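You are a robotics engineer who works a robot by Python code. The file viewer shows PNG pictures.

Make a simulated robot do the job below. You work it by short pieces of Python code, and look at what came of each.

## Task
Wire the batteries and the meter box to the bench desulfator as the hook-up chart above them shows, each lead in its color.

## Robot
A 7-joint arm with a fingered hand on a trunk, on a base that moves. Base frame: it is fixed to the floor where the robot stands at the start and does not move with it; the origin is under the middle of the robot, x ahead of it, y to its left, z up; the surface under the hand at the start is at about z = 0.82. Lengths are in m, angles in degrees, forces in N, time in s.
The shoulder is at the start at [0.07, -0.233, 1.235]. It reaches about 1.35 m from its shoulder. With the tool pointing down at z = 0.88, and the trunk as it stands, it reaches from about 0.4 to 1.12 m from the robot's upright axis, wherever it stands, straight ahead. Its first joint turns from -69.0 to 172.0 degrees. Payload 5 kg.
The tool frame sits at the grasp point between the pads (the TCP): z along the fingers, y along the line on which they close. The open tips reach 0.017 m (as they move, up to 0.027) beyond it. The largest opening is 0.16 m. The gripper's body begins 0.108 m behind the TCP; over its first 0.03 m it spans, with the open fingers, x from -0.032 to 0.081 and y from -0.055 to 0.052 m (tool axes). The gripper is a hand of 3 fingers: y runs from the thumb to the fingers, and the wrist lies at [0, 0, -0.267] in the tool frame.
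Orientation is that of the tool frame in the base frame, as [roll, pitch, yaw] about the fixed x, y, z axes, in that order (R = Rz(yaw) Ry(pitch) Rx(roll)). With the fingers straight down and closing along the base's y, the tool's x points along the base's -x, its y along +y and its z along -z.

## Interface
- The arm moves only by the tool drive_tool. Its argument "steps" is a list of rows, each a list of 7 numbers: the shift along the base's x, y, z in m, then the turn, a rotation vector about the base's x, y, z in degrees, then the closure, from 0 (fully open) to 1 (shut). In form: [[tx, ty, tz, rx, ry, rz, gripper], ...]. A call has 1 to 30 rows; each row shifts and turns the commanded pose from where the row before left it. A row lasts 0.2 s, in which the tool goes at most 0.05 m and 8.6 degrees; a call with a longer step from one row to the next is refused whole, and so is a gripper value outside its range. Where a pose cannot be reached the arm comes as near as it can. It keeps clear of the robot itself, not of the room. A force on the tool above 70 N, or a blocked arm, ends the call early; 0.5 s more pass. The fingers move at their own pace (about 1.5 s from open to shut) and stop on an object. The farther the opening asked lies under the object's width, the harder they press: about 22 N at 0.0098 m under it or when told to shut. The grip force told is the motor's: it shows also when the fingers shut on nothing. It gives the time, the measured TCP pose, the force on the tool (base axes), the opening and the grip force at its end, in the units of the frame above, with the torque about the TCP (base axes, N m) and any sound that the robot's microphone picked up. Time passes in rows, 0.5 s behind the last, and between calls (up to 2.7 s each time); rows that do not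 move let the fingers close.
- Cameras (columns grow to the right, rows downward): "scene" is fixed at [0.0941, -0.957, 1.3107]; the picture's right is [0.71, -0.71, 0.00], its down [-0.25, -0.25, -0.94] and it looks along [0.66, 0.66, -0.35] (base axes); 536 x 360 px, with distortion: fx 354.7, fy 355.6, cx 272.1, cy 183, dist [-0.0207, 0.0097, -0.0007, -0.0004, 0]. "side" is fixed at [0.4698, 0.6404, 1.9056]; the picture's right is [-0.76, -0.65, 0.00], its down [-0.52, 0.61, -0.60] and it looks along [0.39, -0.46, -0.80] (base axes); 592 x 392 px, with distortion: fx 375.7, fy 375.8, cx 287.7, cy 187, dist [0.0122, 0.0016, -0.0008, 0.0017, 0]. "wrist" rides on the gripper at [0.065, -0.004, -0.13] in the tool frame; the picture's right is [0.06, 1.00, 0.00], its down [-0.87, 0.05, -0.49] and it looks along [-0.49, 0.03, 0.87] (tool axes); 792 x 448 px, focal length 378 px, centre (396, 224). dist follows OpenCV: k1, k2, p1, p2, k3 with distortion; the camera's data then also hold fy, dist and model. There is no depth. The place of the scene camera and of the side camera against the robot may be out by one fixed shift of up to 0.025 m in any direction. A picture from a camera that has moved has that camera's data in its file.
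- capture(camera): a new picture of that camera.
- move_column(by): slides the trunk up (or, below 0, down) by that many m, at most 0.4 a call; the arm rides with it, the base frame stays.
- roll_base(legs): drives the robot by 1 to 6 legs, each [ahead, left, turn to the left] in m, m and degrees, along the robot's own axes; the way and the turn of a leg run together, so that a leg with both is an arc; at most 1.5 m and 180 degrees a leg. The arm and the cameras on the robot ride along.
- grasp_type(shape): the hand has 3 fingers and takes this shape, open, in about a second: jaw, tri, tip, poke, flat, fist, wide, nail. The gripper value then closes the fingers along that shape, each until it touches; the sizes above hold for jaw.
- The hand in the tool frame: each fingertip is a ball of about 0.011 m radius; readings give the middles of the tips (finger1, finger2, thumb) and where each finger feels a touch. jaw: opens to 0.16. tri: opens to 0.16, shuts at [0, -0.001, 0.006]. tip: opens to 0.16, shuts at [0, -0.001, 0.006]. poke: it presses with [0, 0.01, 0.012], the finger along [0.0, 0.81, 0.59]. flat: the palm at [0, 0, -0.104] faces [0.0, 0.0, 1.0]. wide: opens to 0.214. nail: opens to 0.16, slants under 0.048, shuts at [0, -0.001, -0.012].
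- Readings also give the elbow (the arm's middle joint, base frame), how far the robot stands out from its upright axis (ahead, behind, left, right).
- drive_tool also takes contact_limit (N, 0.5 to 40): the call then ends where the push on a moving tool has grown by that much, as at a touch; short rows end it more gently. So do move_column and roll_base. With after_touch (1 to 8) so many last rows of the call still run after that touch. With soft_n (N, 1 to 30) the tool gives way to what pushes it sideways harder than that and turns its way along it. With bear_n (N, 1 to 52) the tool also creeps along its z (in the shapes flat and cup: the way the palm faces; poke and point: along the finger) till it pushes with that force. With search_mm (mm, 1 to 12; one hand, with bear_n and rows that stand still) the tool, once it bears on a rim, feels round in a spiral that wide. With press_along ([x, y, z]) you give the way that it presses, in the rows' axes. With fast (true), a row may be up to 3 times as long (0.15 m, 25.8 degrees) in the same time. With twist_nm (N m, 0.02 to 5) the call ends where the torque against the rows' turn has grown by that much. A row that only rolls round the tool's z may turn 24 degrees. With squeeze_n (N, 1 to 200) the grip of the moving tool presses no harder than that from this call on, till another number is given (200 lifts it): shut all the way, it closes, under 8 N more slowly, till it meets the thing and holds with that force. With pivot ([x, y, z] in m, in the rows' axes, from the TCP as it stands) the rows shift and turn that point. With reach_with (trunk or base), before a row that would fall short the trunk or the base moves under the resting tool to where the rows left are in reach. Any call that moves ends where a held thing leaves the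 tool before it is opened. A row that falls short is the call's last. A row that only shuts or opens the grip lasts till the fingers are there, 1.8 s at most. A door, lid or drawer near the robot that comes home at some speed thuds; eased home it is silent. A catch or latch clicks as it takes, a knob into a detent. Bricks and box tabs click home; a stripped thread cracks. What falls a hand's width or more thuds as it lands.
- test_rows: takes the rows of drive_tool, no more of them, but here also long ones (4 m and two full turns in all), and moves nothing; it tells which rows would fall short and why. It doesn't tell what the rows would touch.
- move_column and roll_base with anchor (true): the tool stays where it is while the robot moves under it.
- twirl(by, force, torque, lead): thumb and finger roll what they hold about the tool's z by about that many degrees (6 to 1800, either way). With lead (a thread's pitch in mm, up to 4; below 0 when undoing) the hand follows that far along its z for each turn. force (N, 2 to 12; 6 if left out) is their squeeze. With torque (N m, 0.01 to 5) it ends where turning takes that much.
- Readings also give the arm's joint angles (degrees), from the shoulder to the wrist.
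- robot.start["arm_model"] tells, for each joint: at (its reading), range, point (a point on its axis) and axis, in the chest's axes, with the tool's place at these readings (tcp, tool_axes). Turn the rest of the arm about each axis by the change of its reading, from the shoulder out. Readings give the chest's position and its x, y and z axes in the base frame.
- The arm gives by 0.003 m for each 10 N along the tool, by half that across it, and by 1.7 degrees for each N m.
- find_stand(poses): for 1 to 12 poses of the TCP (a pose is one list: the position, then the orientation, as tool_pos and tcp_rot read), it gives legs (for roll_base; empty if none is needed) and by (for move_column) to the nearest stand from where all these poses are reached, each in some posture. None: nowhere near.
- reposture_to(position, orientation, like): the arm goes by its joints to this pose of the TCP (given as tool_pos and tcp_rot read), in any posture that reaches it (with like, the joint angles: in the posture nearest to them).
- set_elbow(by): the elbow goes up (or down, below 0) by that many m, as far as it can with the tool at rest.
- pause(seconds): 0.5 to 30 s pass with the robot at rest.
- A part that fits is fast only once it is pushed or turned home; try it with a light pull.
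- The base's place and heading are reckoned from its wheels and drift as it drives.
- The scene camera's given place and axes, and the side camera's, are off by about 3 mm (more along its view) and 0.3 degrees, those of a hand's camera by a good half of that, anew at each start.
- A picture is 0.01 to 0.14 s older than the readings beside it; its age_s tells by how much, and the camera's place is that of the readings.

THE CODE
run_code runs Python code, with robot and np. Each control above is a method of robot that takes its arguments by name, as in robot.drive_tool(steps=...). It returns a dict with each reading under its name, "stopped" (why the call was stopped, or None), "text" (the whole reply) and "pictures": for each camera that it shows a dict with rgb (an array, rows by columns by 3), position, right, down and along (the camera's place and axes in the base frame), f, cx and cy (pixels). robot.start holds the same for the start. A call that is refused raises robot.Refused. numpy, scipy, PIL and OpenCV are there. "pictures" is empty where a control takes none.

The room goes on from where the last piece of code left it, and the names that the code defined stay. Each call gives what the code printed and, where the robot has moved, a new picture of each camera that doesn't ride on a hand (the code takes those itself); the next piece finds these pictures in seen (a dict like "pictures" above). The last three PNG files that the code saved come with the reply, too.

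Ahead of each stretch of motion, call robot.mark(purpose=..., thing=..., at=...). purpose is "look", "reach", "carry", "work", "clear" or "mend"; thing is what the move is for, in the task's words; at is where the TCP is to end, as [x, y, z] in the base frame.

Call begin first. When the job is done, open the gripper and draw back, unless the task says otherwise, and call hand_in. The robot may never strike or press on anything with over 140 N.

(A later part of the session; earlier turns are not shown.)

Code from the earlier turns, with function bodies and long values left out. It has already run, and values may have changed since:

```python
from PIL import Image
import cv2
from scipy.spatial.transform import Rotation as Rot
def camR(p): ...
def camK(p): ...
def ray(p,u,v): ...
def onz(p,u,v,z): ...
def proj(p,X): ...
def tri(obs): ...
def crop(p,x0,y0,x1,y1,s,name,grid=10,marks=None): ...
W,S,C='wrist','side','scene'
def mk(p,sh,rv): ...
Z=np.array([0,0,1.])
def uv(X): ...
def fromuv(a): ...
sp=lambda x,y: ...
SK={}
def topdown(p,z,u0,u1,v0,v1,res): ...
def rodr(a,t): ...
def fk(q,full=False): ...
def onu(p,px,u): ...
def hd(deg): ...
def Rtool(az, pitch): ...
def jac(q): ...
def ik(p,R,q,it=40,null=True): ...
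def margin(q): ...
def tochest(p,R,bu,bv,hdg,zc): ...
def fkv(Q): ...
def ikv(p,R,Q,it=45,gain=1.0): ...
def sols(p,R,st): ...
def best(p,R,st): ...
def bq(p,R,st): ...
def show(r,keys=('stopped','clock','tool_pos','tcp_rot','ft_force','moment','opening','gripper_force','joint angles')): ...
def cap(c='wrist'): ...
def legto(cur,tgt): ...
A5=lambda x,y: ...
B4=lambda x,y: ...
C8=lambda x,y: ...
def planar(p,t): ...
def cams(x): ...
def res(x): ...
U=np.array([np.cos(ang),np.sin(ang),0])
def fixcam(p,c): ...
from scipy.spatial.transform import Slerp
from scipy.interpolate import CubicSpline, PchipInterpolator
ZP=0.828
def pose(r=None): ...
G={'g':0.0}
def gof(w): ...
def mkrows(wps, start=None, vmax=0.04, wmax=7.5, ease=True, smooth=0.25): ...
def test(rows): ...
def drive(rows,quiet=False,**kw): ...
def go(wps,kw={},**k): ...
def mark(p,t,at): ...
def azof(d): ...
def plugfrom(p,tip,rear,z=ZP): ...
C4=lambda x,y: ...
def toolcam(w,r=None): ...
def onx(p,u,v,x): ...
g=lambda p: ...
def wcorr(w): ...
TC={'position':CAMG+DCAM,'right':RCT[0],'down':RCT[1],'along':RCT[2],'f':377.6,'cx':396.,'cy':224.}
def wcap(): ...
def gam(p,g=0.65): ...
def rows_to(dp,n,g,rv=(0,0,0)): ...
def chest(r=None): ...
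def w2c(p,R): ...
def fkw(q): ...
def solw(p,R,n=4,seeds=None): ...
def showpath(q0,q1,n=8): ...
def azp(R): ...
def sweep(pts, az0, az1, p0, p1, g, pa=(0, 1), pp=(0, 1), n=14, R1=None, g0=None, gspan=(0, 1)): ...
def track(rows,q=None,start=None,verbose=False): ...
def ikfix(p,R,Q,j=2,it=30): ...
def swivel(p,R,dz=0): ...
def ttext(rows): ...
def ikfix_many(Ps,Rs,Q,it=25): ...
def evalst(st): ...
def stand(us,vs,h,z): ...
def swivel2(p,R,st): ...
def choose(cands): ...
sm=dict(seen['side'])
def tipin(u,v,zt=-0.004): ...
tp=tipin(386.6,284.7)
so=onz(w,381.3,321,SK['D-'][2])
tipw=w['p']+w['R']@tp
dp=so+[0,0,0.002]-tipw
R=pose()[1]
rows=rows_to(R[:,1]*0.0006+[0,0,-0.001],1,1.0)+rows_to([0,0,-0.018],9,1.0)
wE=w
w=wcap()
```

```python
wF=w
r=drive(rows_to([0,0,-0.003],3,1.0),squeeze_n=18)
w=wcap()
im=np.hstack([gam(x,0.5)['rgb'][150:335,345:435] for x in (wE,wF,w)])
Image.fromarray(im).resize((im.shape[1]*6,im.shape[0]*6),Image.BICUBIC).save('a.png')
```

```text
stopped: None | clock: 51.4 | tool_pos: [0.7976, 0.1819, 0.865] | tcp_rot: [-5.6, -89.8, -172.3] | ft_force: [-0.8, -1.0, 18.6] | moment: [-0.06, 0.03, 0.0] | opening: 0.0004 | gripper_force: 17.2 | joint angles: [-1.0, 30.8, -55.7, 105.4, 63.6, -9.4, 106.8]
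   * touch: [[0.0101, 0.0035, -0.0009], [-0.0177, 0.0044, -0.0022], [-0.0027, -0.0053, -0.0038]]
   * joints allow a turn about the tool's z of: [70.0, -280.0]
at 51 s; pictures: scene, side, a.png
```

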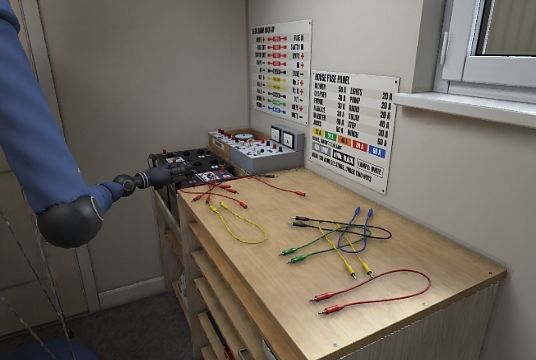

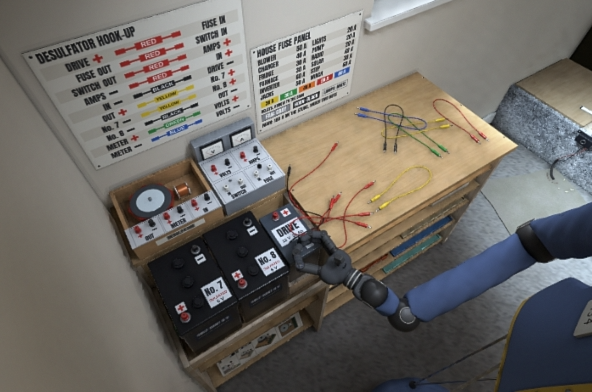

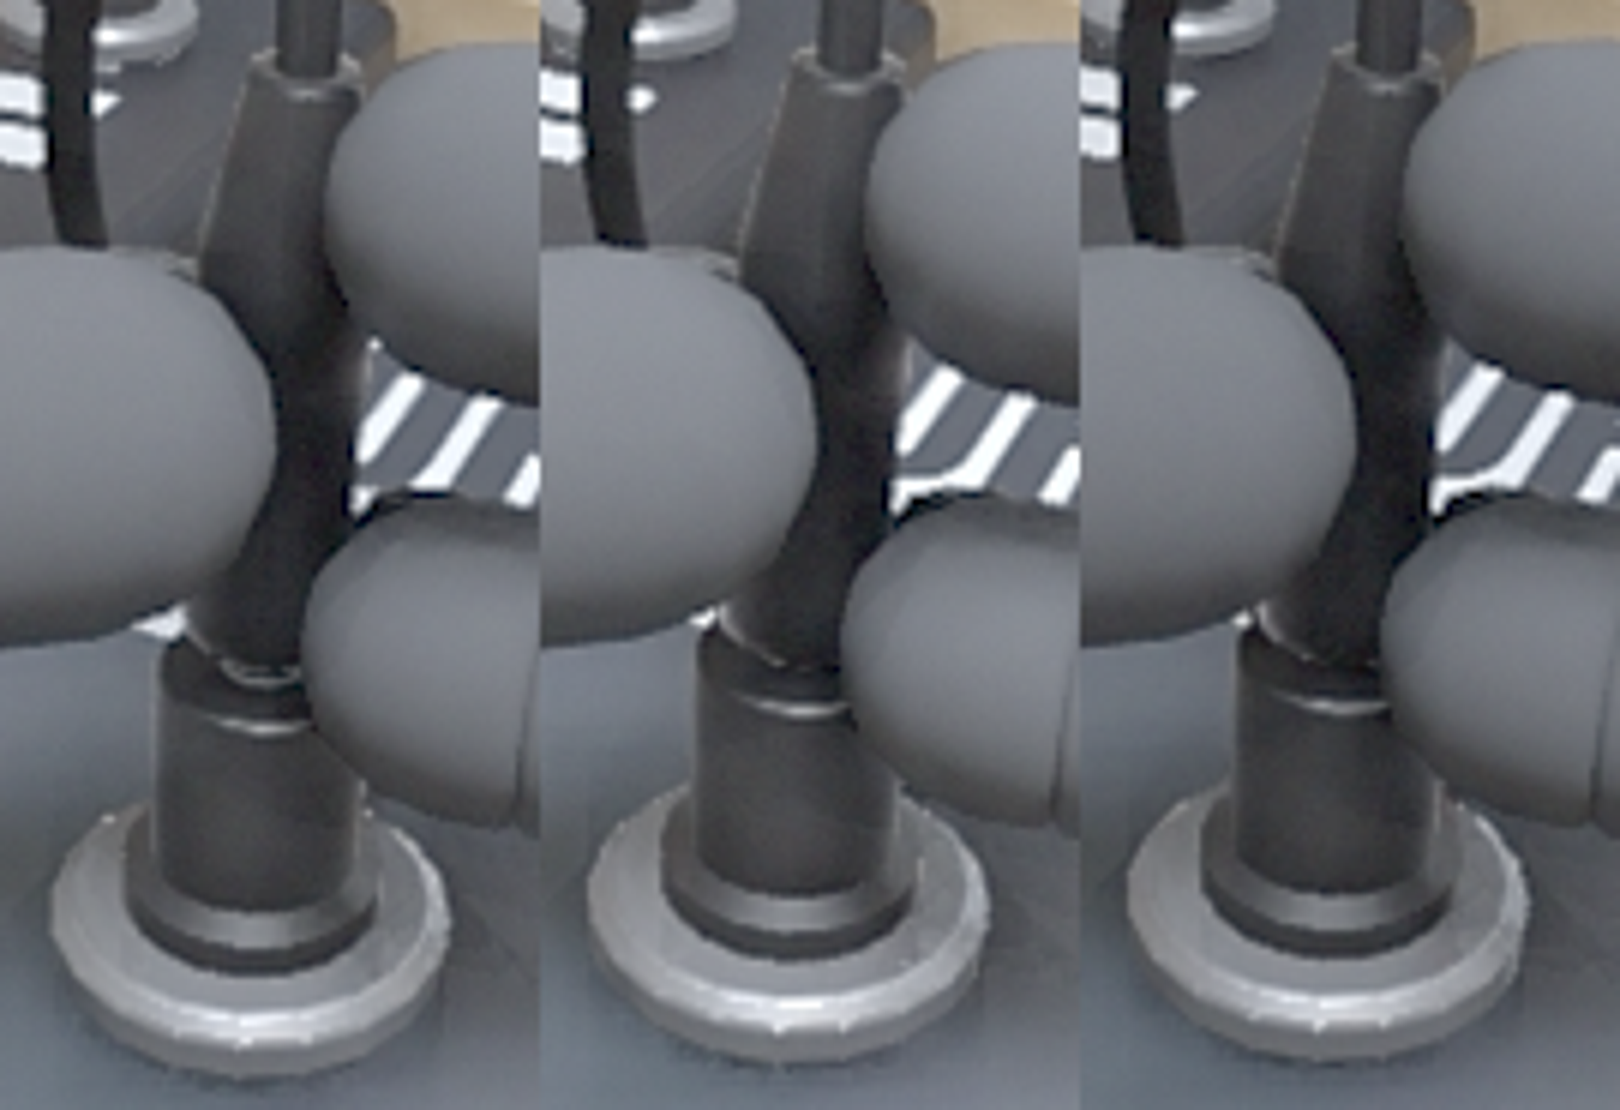

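```python
R=pose()[1]
mark('work','black lead',pose()[0]+[0,0,0.002])
rows=rows_to([0,0,0.0055],1,1.0)+rows_to([0,0,0],1,gof(0.009))+rows_to(np.array([0,0,0.0045])+R[:,2]*0.0015,2,gof(0.009))+rows_to([0,0,0],1,1.0)
r=drive(rows,squeeze_n=14)
wG=wcap()
r=drive(rows_to([0,0,-0.007],5,1.0),contact_limit=18)
w=wcap()
im=np.hstack([gam(x,0.5)['rgb'][150:335,345:435] for x in (wF,wG,w)])
Image.fromarray(im).resize((im.shape[1]*6,im.shape[0]*6),Image.BICUBIC).save('a.png')
```

```text
stopped: None | clock: 54.2 | tool_pos: [0.8001, 0.1815, 0.8695] | tcp_rot: [169.7, -89.8, 12.3] | ft_force: [0.7, 0.7, -1.0] | moment: [0.01, -0.03, 0.01] | opening: 0.0022 | gripper_force: 14.2 | joint angles: [-1.1, 31.0, -55.5, 106.2, 63.4, -10.0, 106.2]
   * touch: [[0.0097, 0.0039, -0.0023], [-0.014, 0.0046, -0.0025], [-0.0045, -0.0062, -0.0037]]
   * joints allow a turn about the tool's z of: [70.0, -280.0]
stopped: None | clock: 55.4 | tool_pos: [0.8003, 0.1812, 0.8656] | tcp_rot: [-119.1, -89.9, -58.8] | ft_force: [0.6, -1.2, 12.4] | moment: [-0.03, 0.05, -0.04] | opening: 0.0019 | gripper_force: 13.9 | joint angles: [-1.1, 30.7, -55.4, 105.5, 63.3, -9.7, 106.6]
   * touch: [[0.0101, 0.0034, -0.0026], [-0.0152, 0.0047, -0.0035], [-0.003, -0.005, -0.0037]]
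   * joints allow a turn about the tool's z of: [70.0, -280.0]
   * heard: snap
at 55 s; pictures: scene, side, a.png
```

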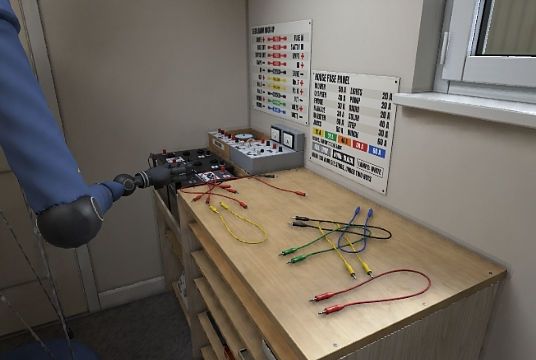

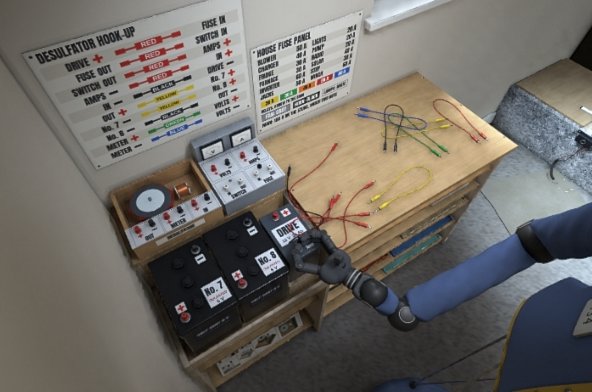

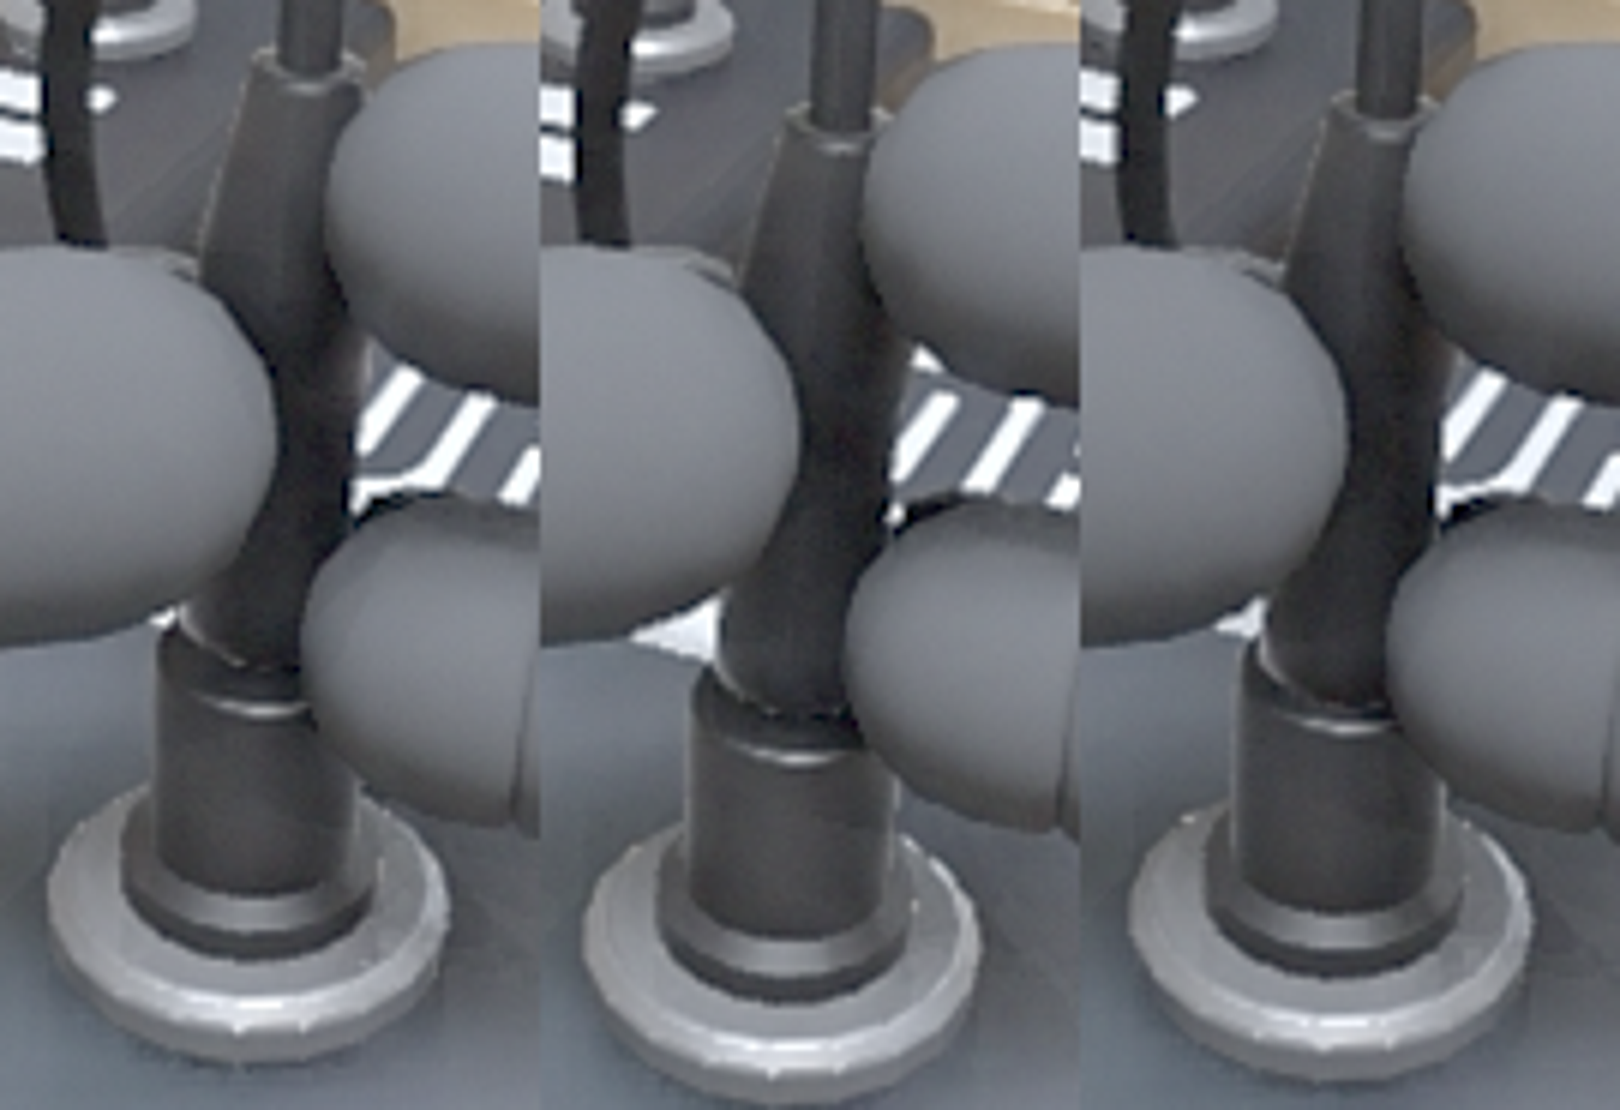

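```python
mark('work','black lead',pose()[0])
r=drive(rows_to([0,0,0.005],2,1.0))
p,R=pose()
look=fromuv([0.74,0.27,1.0])
mark('clear','black lead',look)
r=drive(rows_to([0,0,-0.001],1,gof(0.012))+rows_to([0,0,0],1,gof(0.012)),quiet=True)
r=go([(p-R[:,2]*0.03+[0,0,0.006],R,gof(0.014)),(p-R[:,2]*0.035+[0,0,0.07],Rtool(22,80),gof(0.04)),(look,Rtool(30,42),gof(0.13))])
w=wcap();wL=w
Image.fromarray(gam(w,0.8)['rgb']).resize((1584,896),Image.LANCZOS).save('a.png')
```

```text
stopped: None | clock: 56.1 | tool_pos: [0.8002, 0.1812, 0.8656] | tcp_rot: [159.5, -89.8, 22.6] | ft_force: [2.6, 0.5, -0.3] | moment: [0.0, -0.02, 0.0] | opening: 0.0018 | gripper_force: 14.1 | joint angles: [-1.2, 30.8, -55.4, 105.8, 63.2, -9.8, 106.3]
   * touch: [[0.0103, 0.0039, -0.0025], [-0.0159, 0.0047, -0.0042], [-0.0035, -0.0049, -0.0037]]
   * joints allow a turn about the tool's z of: [70.0, -280.0]
TEST: would fall short: row 9 (row 9: joint 7 at its end (1 is at the shoulder); short by 0.018 m and 5.0 degrees; another posture of the arm reaches the last pose; with reach_with the robot looks for a place from which the rows are in reach)
fingertips at the last pose, as now bent (base frame): [[0.795, 0.014, 1.018], [0.773, 0.01, 0.998], [0.776, 0.045, 1.01]]
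Traceback (most recent call last):
  File "code40", line 8, in <module>
    r=go([(p-R[:,2]*0.03+[0,0,0.006],R,gof(0.014)),(p-R[:,2]*0.035+[0,0,0.07],Rtool(22,80),gof(0.04)),(look,Rtool(30,42),gof(0.13))])
  File "code16", line 43, in go
    if not test(rows): raise RuntimeError('not in reach')
                       ^^^^^^^^^^^^^^^^^^^^^^^^^^^^^^^^^^
RuntimeError: not in reach
at 57 s; pictures: scene, side
```

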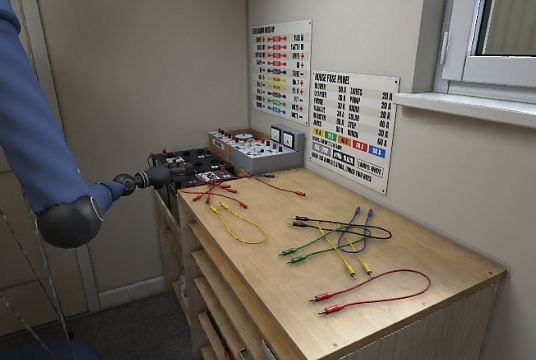

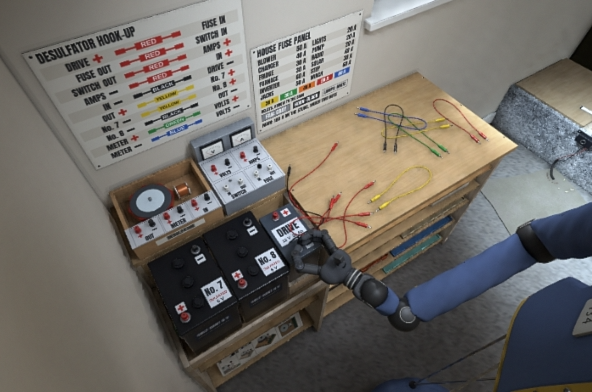

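```python
p,R=pose()
look=fromuv([0.80,0.19,1.0])
wps=[(p-R[:,2]*0.028+[0,0,0.006],R,gof(0.014))]
q=p-R[:,2]*0.035+[0,0,0.06];wps.append((q,Rtool(25,88),gof(0.03)))
wps+=sweep([q,fromuv([0.72,0.3,0.985]),look],25,95,88,42,gof(0.13),g0=gof(0.03),n=6)
mark('clear','black lead',look)
r=go(wps)
w=wcap();wL=w
Image.fromarray(gam(w,0.8)['rgb']).resize((1584,896),Image.LANCZOS).save('a.png')
```

```text
stopped: None | clock: 60.6 | tool_pos: [0.8197, -0.065, 1.0014] | tcp_rot: [-180.0, -42.5, 76.9] | ft_force: [0.3, -1.0, 0.1] | moment: [-0.03, -0.01, 0.01] | opening: 0.1273 | gripper_force: 0.1 | joint angles: [23.5, 77.5, -35.3, 106.8, -53.3, 16.5, 134.5]
   * joints allow a turn about the tool's z of: [40.0, -310.0]
at 61 s; pictures: scene, side, a.png
```

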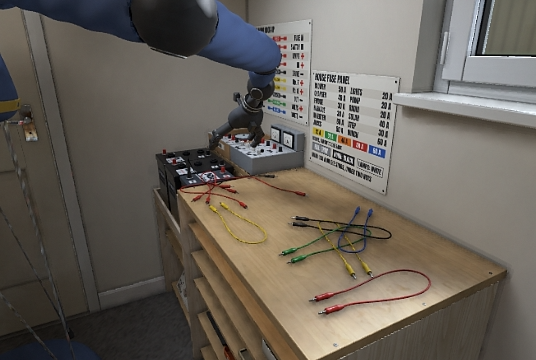

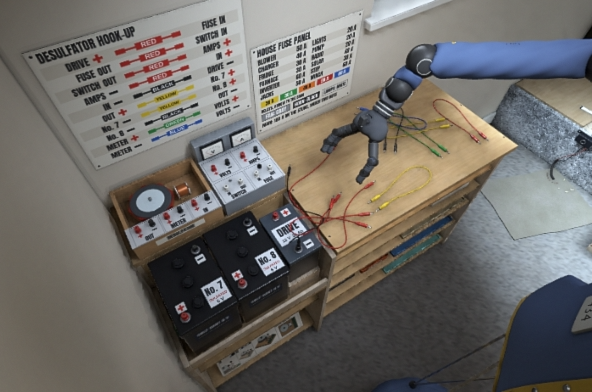

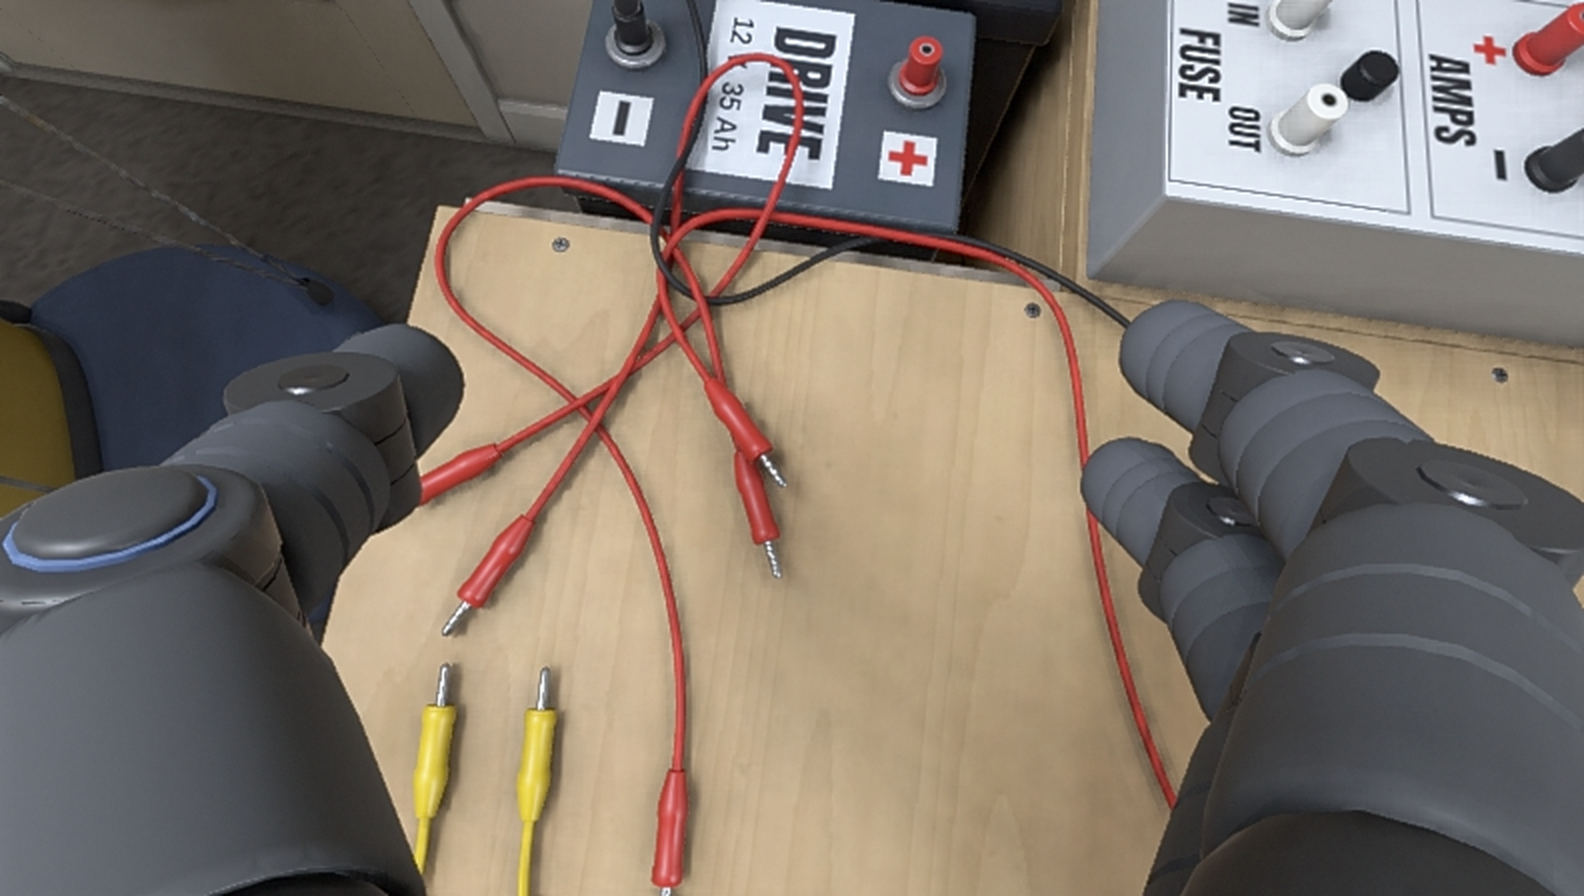

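```python
def avg(c='wrist',n=5):
    ps=[cap(c) for _ in range(n)];q=dict(ps[0]);q['rgb']=np.mean([x['rgb'].astype(float) for x in ps],0).astype(np.uint8)
    return wcorr(q) if c=='wrist' else fixcam(q,c)
wL=avg()
crop(gam(wL,0.8),270,60,420,250,8,'a.png')
crop(gam(wL,0.7),400,90,580,180,8,'b.png')
crop(gam(avg('side'),0.8),265,135,400,260,10,'c.png')
```

```text
at 61 s; pictures: a.png, b.png, c.png
```

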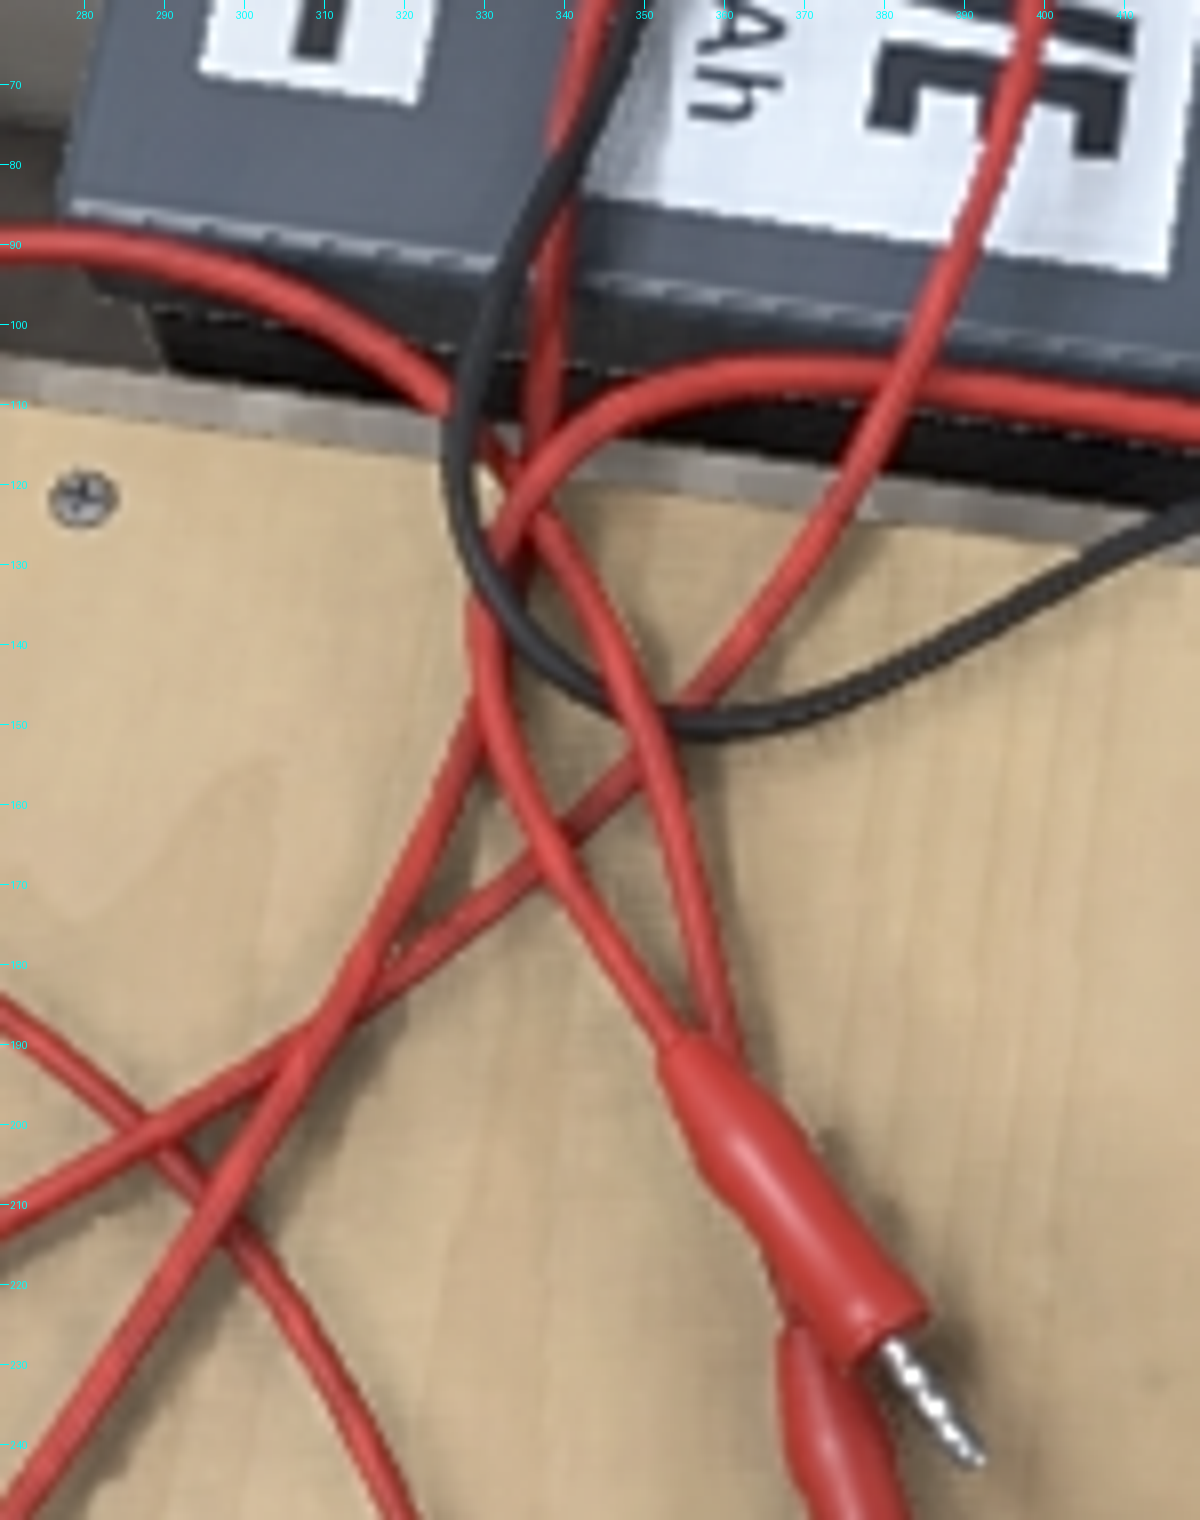

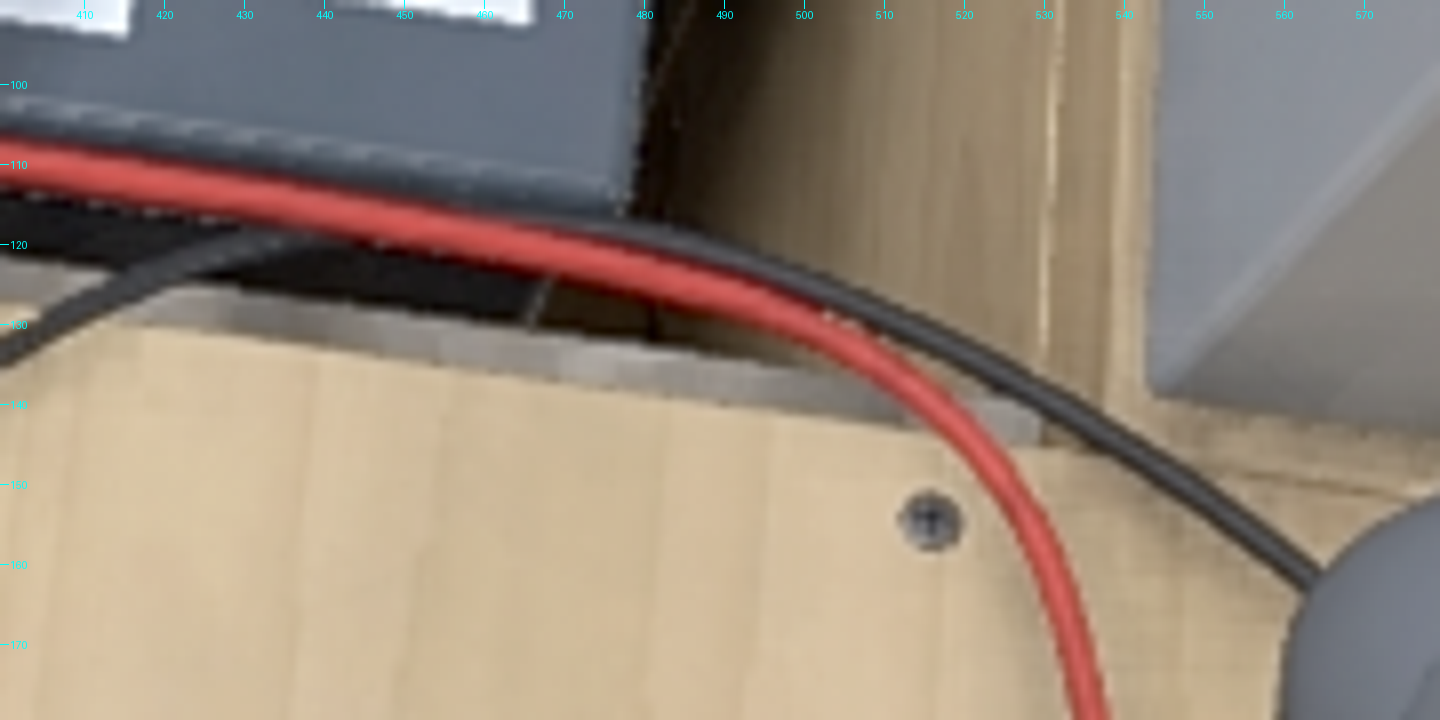

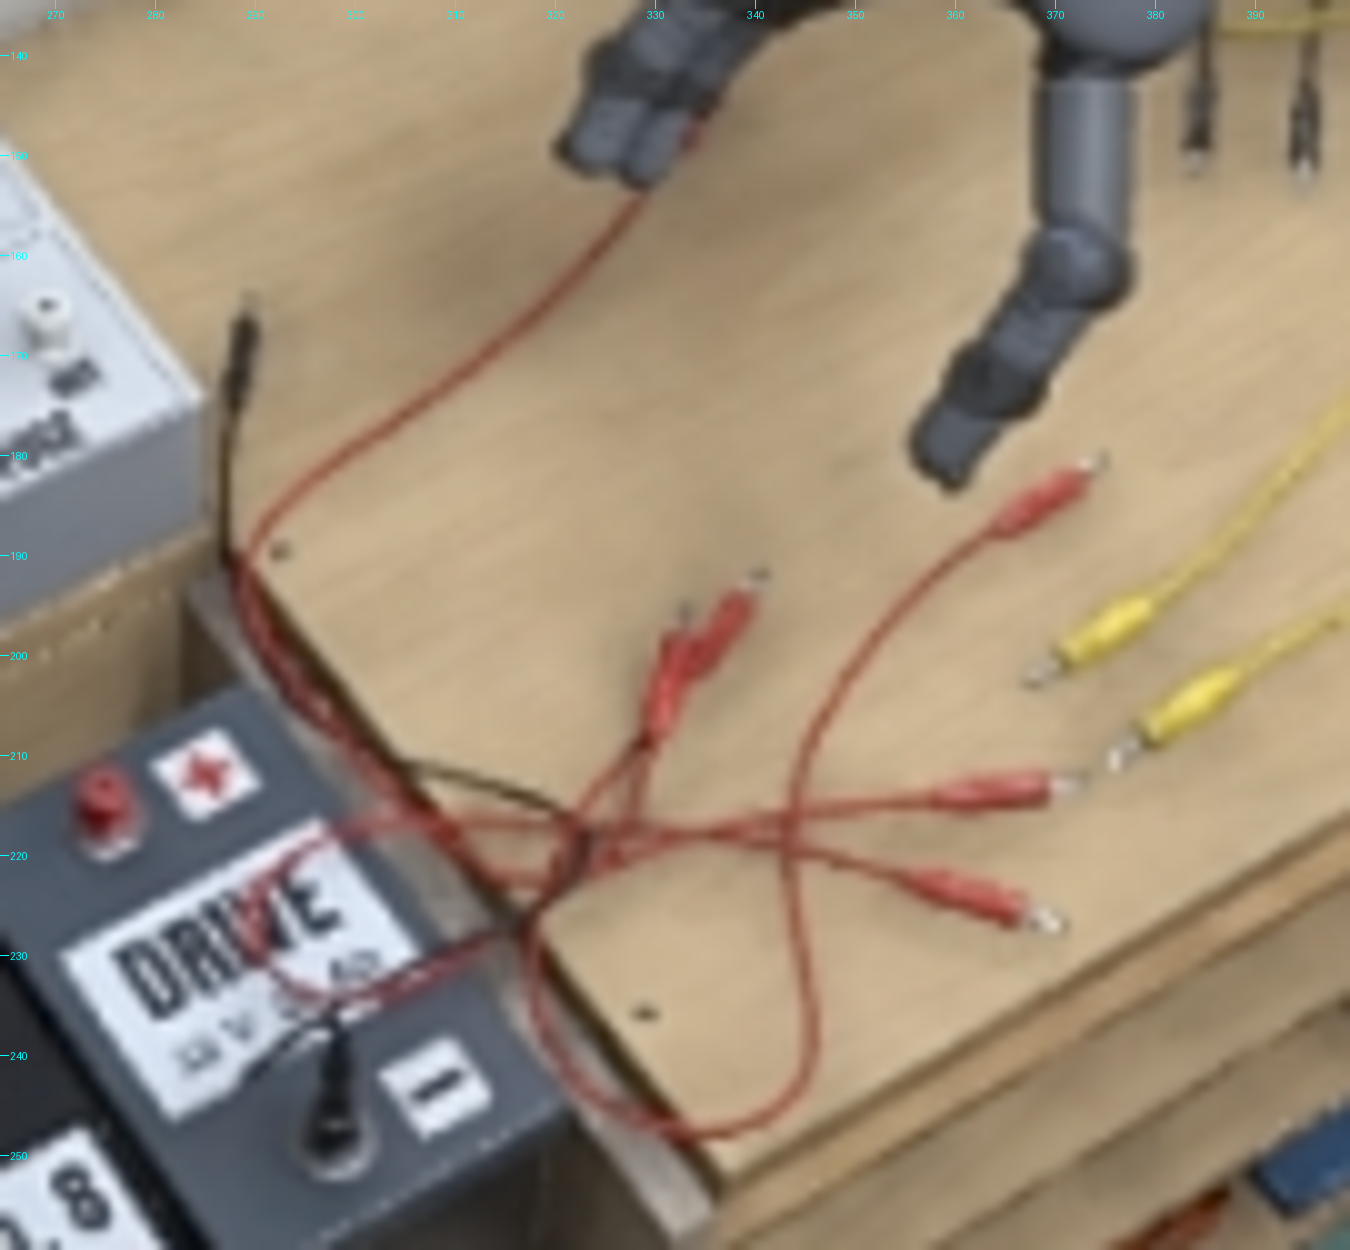

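```python
from scipy.optimize import minimize
PROF=np.array([(0.0157,0.0046),(0.0167,0.0055),(0.020,0.0055),(0.024,0.0049),(0.036,0.0049),(0.041,0.0056),(0.043,0.0055),(0.0552,0.0033)])
TH=np.linspace(0,2*np.pi,16,endpoint=False)
def plugmask(p,tip,d,box,ss=4,prof=PROF):
    e1=np.cross(d,[0,1,0.01] if abs(d[2])>0.8 else Z);e1/=np.linalg.norm(e1);e2=np.cross(d,e1)
    X=np.concatenate([tip-d*s_+r_*(np.cos(TH)[:,None]*e1+np.sin(TH)[:,None]*e2) for s_,r_ in prof])
    q=(proj(p,X)-box[:2]+0.5)*ss-0.5;q=np.round(q*16).astype(np.int32).reshape(len(prof),-1,2)
    m=np.zeros(((box[3]-box[1])*ss,(box[2]-box[0])*ss),np.uint8)
    for i in range(len(prof)-1): cv2.fillConvexPoly(m,cv2.convexHull(np.r_[q[i],q[i+1]]),255,cv2.LINE_AA,4)
    return cv2.resize(m.astype(np.float32)/255,(box[2]-box[0],box[3]-box[1]),interpolation=cv2.INTER_AREA)
def like(rgb,col):
    f=rgb.astype(float)+1;r_,g_,b_=[f[...,i] for i in range(3)];S_=r_+g_+b_
    x={'red':(r_-g_)/S_,'yellow':(g_-b_)/S_,'green':(g_-r_)/S_,'blue':(b_-r_)/S_,'black':-np.log(r_+10)}[col]
    return x
def fitplug(p,tip,az,col,rng=0.008,z=ZP,name=None,sc=None,da=12):
    d=hd(az);tip=np.array([tip[0],tip[1],z])
    c=proj(p,[tip+d*rng+k*np.cross(Z,d)*(rng+0.012) for k in(-1,1)]+[tip-d*(0.056+rng)+k*np.cross(Z,d)*(rng+0.012) for k in(-1,1)])
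    H,Wd=p['rgb'].shape[:2];box=np.array([max(0,c[:,0].min()-3),max(0,c[:,1].min()-3),min(Wd,c[:,0].max()+4),min(H,c[:,1].max()+4)]).astype(int)
    rgb=p['rgb'][box[1]:box[3],box[0]:box[2]];x=like(rgb,col)
    lo=np.percentile(x,30);hi=np.percentile(x,94);L=np.clip((x-lo)/(hi-lo),0,1)*2-1
    def par(a):
        dd=hd(az+a[2]);return tip-d*0.035+d*a[0]*1e-3+np.cross(Z,d)*a[1]*1e-3+dd*0.035,dd
    def f(a): return -(plugmask(p,*par(a),box)*L).sum()
    k=rng*1000;st=[np.array([a,b,c_]) for a in np.linspace(-k,k,3) for b in np.linspace(-k,k,5) for c_ in(-da,0,da)]
    st.sort(key=f);bs=min([minimize(f,s0,method='Nelder-Mead',options=dict(initial_simplex=s0+np.r_[np.zeros((1,3)),np.diag([2,1.5,3])],xatol=0.05,fatol=0.05)) for s0 in st[:2]],key=lambda r_:r_.fun)
    t_,dd=par(bs.x);m=plugmask(p,t_,dd,box);q=-bs.fun/m.sum()
    if name:
        sc=sc or max(2,int(420/max(rgb.shape[:2])));im=cv2.resize(gam({'rgb':rgb},0.75)['rgb'],None,fx=sc,fy=sc,interpolation=cv2.INTER_CUBIC)
        cs,_=cv2.findContours((cv2.resize(m,None,fx=sc,fy=sc,interpolation=cv2.INTER_CUBIC)>0.5).astype(np.uint8),cv2.RETR_LIST,cv2.CHAIN_APPROX_NONE);cv2.drawContours(im,cs,-1,(0,255,255),1)
        u_=((proj(p,t_)-box[:2]+0.5)*sc).astype(int);cv2.circle(im,tuple(map(int,u_)),2,(0,255,0),-1);Image.fromarray(im).save(name)
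    return t_,az+bs.x[2],round(q,2)
def guess(p,tippx,rearpx):
    a,d,L=plugfrom(p,tippx,rearpx);return onz(p,*rearpx,ZP)*0.5+a*0.5+d*0.0276,azof(d)
sm=fixcam(sm,S);sN=avg('side')
tRa,aRa,q=fitplug(sm,*guess(sm,(337.5,141),(330.5,151)),'red',name='a.png');print('Ra',uv(tRa),aRa,q)
tK,aK,q=fitplug(sN,*guess(sN,(289.2,164),(288,176)),'black',name='b.png');print('K1b',uv(tK),aK,q)
t_,a_,q=fitplug(wL,*guess(wL,(222,317),(264,259)),'red',name='c.png');print('Rc wrist',uv(t_),a_,q)
t_,a_,q=fitplug(sN,t_,a_,'red');print('Rc side',uv(t_),a_,q)
for nm,px in [('hook',(330,135)),('R3 loop',(375,30)),('Re',(370,210)),('Rf',(378,250))]:print(nm,uv(onz(wL,*px,0.83)))
```

```text
Ra [1.0073 0.0306 0.828 ] -62.90330545646564 0.98
K1b [1.0074 0.2493 0.828 ] -41.56266860443595 0.85
Rc wrist [0.6798 0.1276 0.828 ] -114.93210152406441 0.81
Rc side [0.6771 0.1273 0.828 ] -115.96867509887393 0.81
hook [0.7387 0.294  0.83  ]
R3 loop [0.763  0.4081 0.83  ]
Re [0.7839 0.2305 0.83  ]
Rf [0.7954 0.1973 0.83  ]
at 61 s; pictures: a.png, b.png, c.png
```

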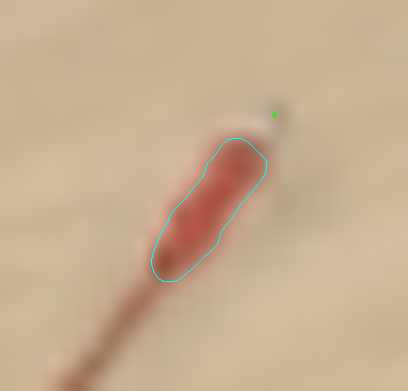

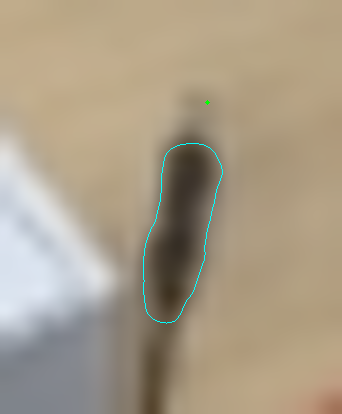

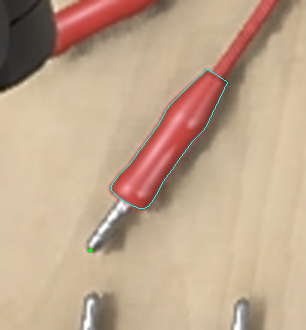

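```python
GRIP=0.040;OPEN=0.019
def pickpose(tip,az,roll=0,grip=None):
    R=Rtool(az+180,0)
    if roll: R=Rot.from_rotvec(R[:,0]*np.radians(roll)).as_matrix()@R
    c=tip-hd(az)*(grip or GRIP);c=np.array([c[0],c[1],ZP])
    return c+R[:,2]*0.006+R[:,1]*0.0007,R
def near(a,ref): return a+360*np.round((ref-a)/360)
def tohover(tip,az,via=(),roll=0,azx=None,h=0.024,pa=(0,0.85),pp=(0,0.8),thing='lead',g=None,pre=()):
    p,R=pose()
    if pre: p,R=pre[-1][0],pre[-1][1]
    a0,p0=azp(R);pg,Rg=pickpose(tip,az,roll);hv=pg+[0,0,h]
    a1=near(az+180,a0) if azx is None else near(az+180,azx)
    wps=list(pre)+sweep([p,*via,hv+[0,0,0.03],hv],a0,a1,p0,0,gof(OPEN),pa=pa,pp=pp,R1=Rg,gspan=(0,0.7),g0=pre[-1][2] if pre else None)
    return wps,hv
def grasp(tip,az,col,thing,roll=0,grip=None,name='a.png',minq=0.6,lift=True):
    w=wcap();t_,a_,q=fitplug(w,tip,az,col,name=name,rng=0.006,da=6);print('fit',uv(t_),round(a_,1),q,'moved',np.round((t_-tip)[:2]*1000,1))
    if q<minq: raise RuntimeError('poor fit')
    pg,Rg=pickpose(t_,a_,roll,grip);mark('reach',thing,pg)
    dp=pg+[0,0,0.003]-w['p'];rv=Rot.from_matrix(Rg@w['R'].T).as_rotvec(degrees=True);dxy=dp*[1,1,0]
    rows=rows_to(dxy*0.75+[0,0,dp[2]*0.35],1,G['g'],rv*0.75)+rows_to(dxy*0.25+[0,0,dp[2]*0.4],1,G['g'],rv*0.25)+rows_to([0,0,dp[2]*0.25],1,G['g'])
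    drive(rows,quiet=True)
    r=drive(rows_to([0,0,0],3,G['g'])+rows_to([0,0,0],1,1.0),bear_n=3.5,squeeze_n=5)
    return t_,a_
def liftcheck(name='b.png'):
    r=drive(rows_to([0,0,0.024],3,1.0),squeeze_n=12)
    w=wcap();crop(gam(w,0.7),330,140,460,320,4,name);return w
wps,hv=tohover(tRa,aRa)
rows=choose([wps]);mark('reach','red lead',hv);drive(rows)
t_,a_=grasp(tRa,aRa,'red','red lead')
mark('carry','red lead',SK['A-']+[0,0,0.06])
w=liftcheck()
```

```text
0 10 [  80.   57. -107.   72.  -64.    3.  105.] 8.5 0.0 every row is in reach
-> take 0
stopped: None | clock: 63.1 | tool_pos: [0.9629, -0.2402, 0.8456] | tcp_rot: [-179.5, 0.4, 99.4] | ft_force: [0.7, 0.4, 0.1] | moment: [-0.01, -0.01, -0.01] | opening: 0.0222 | gripper_force: 5.1 | joint angles: [65.4, 58.6, -81.4, 70.6, -74.1, -8.3, 99.5]
   * joints allow a turn about the tool's z of: [80.0, -290.0]
fit [1.0081 0.0326 0.828 ] -62.8 0.8 moved [1.3 1.7]
stopped: None | clock: 66.5 | tool_pos: [0.9622, -0.236, 0.8193] | tcp_rot: [179.9, 0.0, 99.4] | ft_force: [-0.2, 0.0, 2.5] | moment: [-0.01, 0.0, -0.03] | opening: 0.0051 | gripper_force: 5.2 | joint angles: [63.4, 57.9, -81.3, 69.5, -71.6, -8.4, 98.7]
   * mean force: [0.09, 0.15, 0.93]
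   * touch: [[0.0142, 0.0033, -0.009], [-0.0146, 0.0028, -0.0083], [-0.0016, -0.0062, -0.0101]]
   * joints allow a turn about the tool's z of: [80.0, -290.0]
stopped: None | clock: 67.5 | tool_pos: [0.9621, -0.2367, 0.8405] | tcp_rot: [179.9, 0.0, 99.4] | ft_force: [0.4, -0.3, 0.0] | moment: [0.04, 0.04, 0.01] | opening: 0.003 | gripper_force: 8.4 | joint angles: [64.5, 58.9, -80.6, 71.2, -73.6, -8.6, 99.6]
   * touch: [[0.0124, 0.0037, -0.0048], [-0.0143, 0.0018, -0.0092], [-0.0023, -0.0061, -0.0071]]
   * joints allow a turn about the tool's z of: [80.0, -290.0]
at 67 s; pictures: scene, side, a.png, b.png
```

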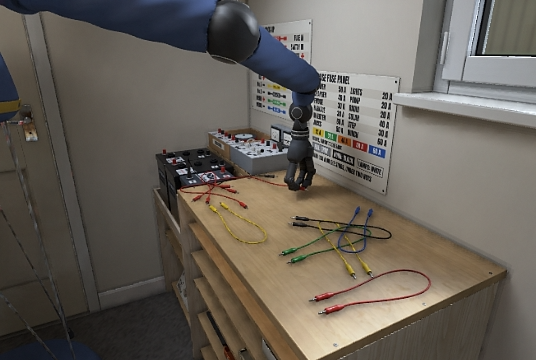

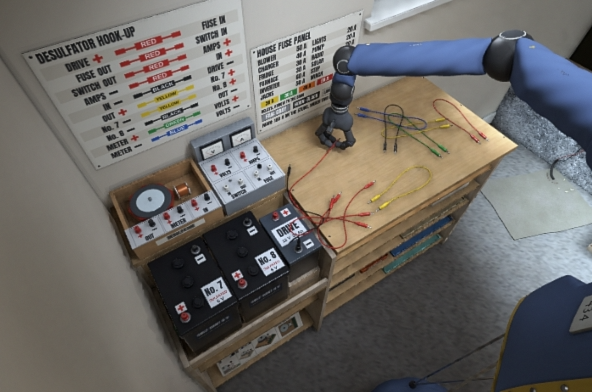

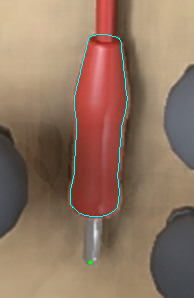

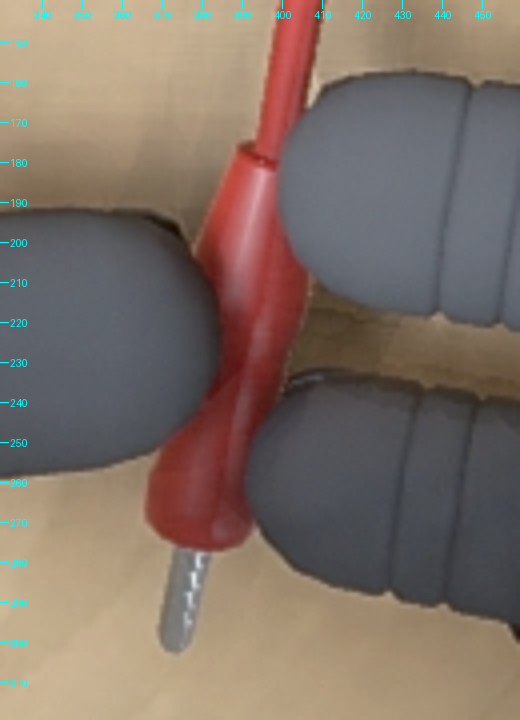

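```python
p,R=pose();a0,p0=azp(R)
E=fromuv([1.04,-0.12,1.12])
wps=sweep([p,fromuv([1.02,-0.03,0.89]),fromuv([1.04,-0.11,0.98]),E],a0,a0,0,35,1.0,pp=(0.35,1))
rows=mkrows(wps,vmax=0.025);print(len(rows),track(rows),ttext(rows))
if test(rows):
    mark('carry','red lead',E)
    r=drive(rows,squeeze_n=14)
    w=wcap();Image.fromarray(gam(w,0.8)['rgb']).resize((1584,896),Image.LANCZOS).save('a.png')
    crop(gam(avg('side'),0.8),265,115,410,260,7,'b.png')
```

```text
18 (array([ 114.,   53., -147.,   43.,  -61.,   86.,   79.]), np.float64(0.0), np.float64(0.3221)) would fall short: row 16, 17, 18 (row 16: joint 3, 5 at its end (1 is at the shoulder); short by 0.022 m and 3.0 degrees; another posture of the arm reaches the last pose; with reach_with the robot looks for a place from which the rows are in reach)
TEST: would fall short: row 16, 17, 18 (row 16: joint 3, 5 at its end (1 is at the shoulder); short by 0.022 m and 3.0 degrees; another posture of the arm reaches the last pose; with reach_with the robot looks for a place from which the rows are in reach)
fingertips at the last pose, as now bent (base frame): [[0.964, -0.426, 1.14], [0.967, -0.45, 1.123], [0.94, -0.443, 1.133]]
at 67 s; pictures: scene, side
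```

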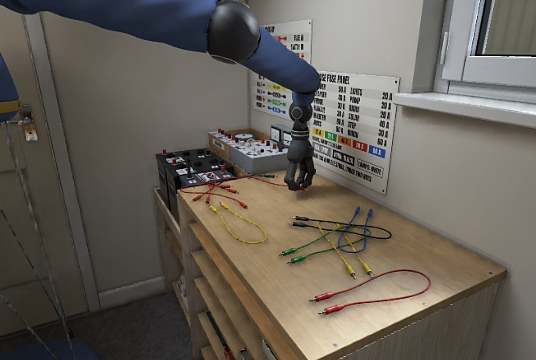

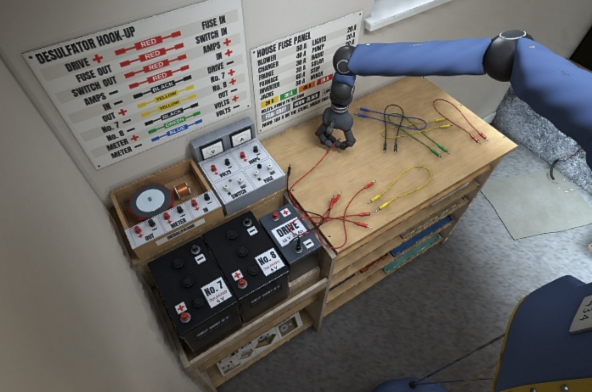

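```python
def curve(pts,Rs,g,n=12,ts=None):
    pts=np.array(pts);L=np.r_[0,np.cumsum(np.linalg.norm(np.diff(pts,axis=0),axis=1))];L/=L[-1]
    cs=PchipInterpolator(L,pts);sl=Slerp(np.linspace(0,1,len(Rs)) if ts is None else ts,Rot.from_matrix(np.array(Rs)))
    return [(cs(t),sl(t).as_matrix(),g) for t in np.linspace(0,1,n+1)[1:]]
def rollx(R,deg): return Rot.from_rotvec(R[:,0]*np.radians(deg)).as_matrix()@R
p,R=pose();a0,p0=azp(R)
RE=rollx(Rtool(a0,10),-45);print(uv(RE[:,2]),uv(RE[:,0]))
wps=curve([p,fromuv([1.02,-0.03,0.89]),fromuv([1.05,-0.11,0.98]),fromuv([1.06,-0.12,1.11])],[R,RE],1.0)
rows=mkrows(wps,vmax=0.025);print(len(rows),track(rows),ttext(rows))
if (RE[:,2]@U>0) and test(rows):
    mark('carry','red lead',wps[-1][0])
    r=drive(rows,squeeze_n=14)
    w=wcap();Image.fromarray(gam(w,0.8)['rgb']).resize((1584,896),Image.LANCZOS).save('a.png')
    crop(gam(avg('side'),0.8),265,115,410,260,7,'b.png')
```

```text
[ 0.5726  0.4327 -0.6964] [-0.4505  0.8757  0.1736]
17 (array([ 72.,  92., -85.,  88., -32.,  11.,  95.]), np.float64(14.1), np.float64(0.0)) every row is in reach
stopped: None | clock: 71.3 | tool_pos: [0.9721, -0.4392, 1.1106] | tcp_rot: [135.2, -9.8, 99.3] | ft_force: [-0.1, 0.0, -0.8] | moment: [-0.03, 0.01, 0.0] | opening: 0.0016 | gripper_force: 14.3 | joint angles: [55.8, 92.8, -69.5, 89.3, -31.2, 10.4, 95.5]
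   * touch: [[0.01, 0.0038, -0.0043], [-0.0134, 0.0018, -0.0067], [-0.0033, -0.0058, -0.0053]]
   * joints allow a turn about the tool's z of: [70.0, -260.0]
at 71 s; pictures: scene, side, a.png, b.png
```

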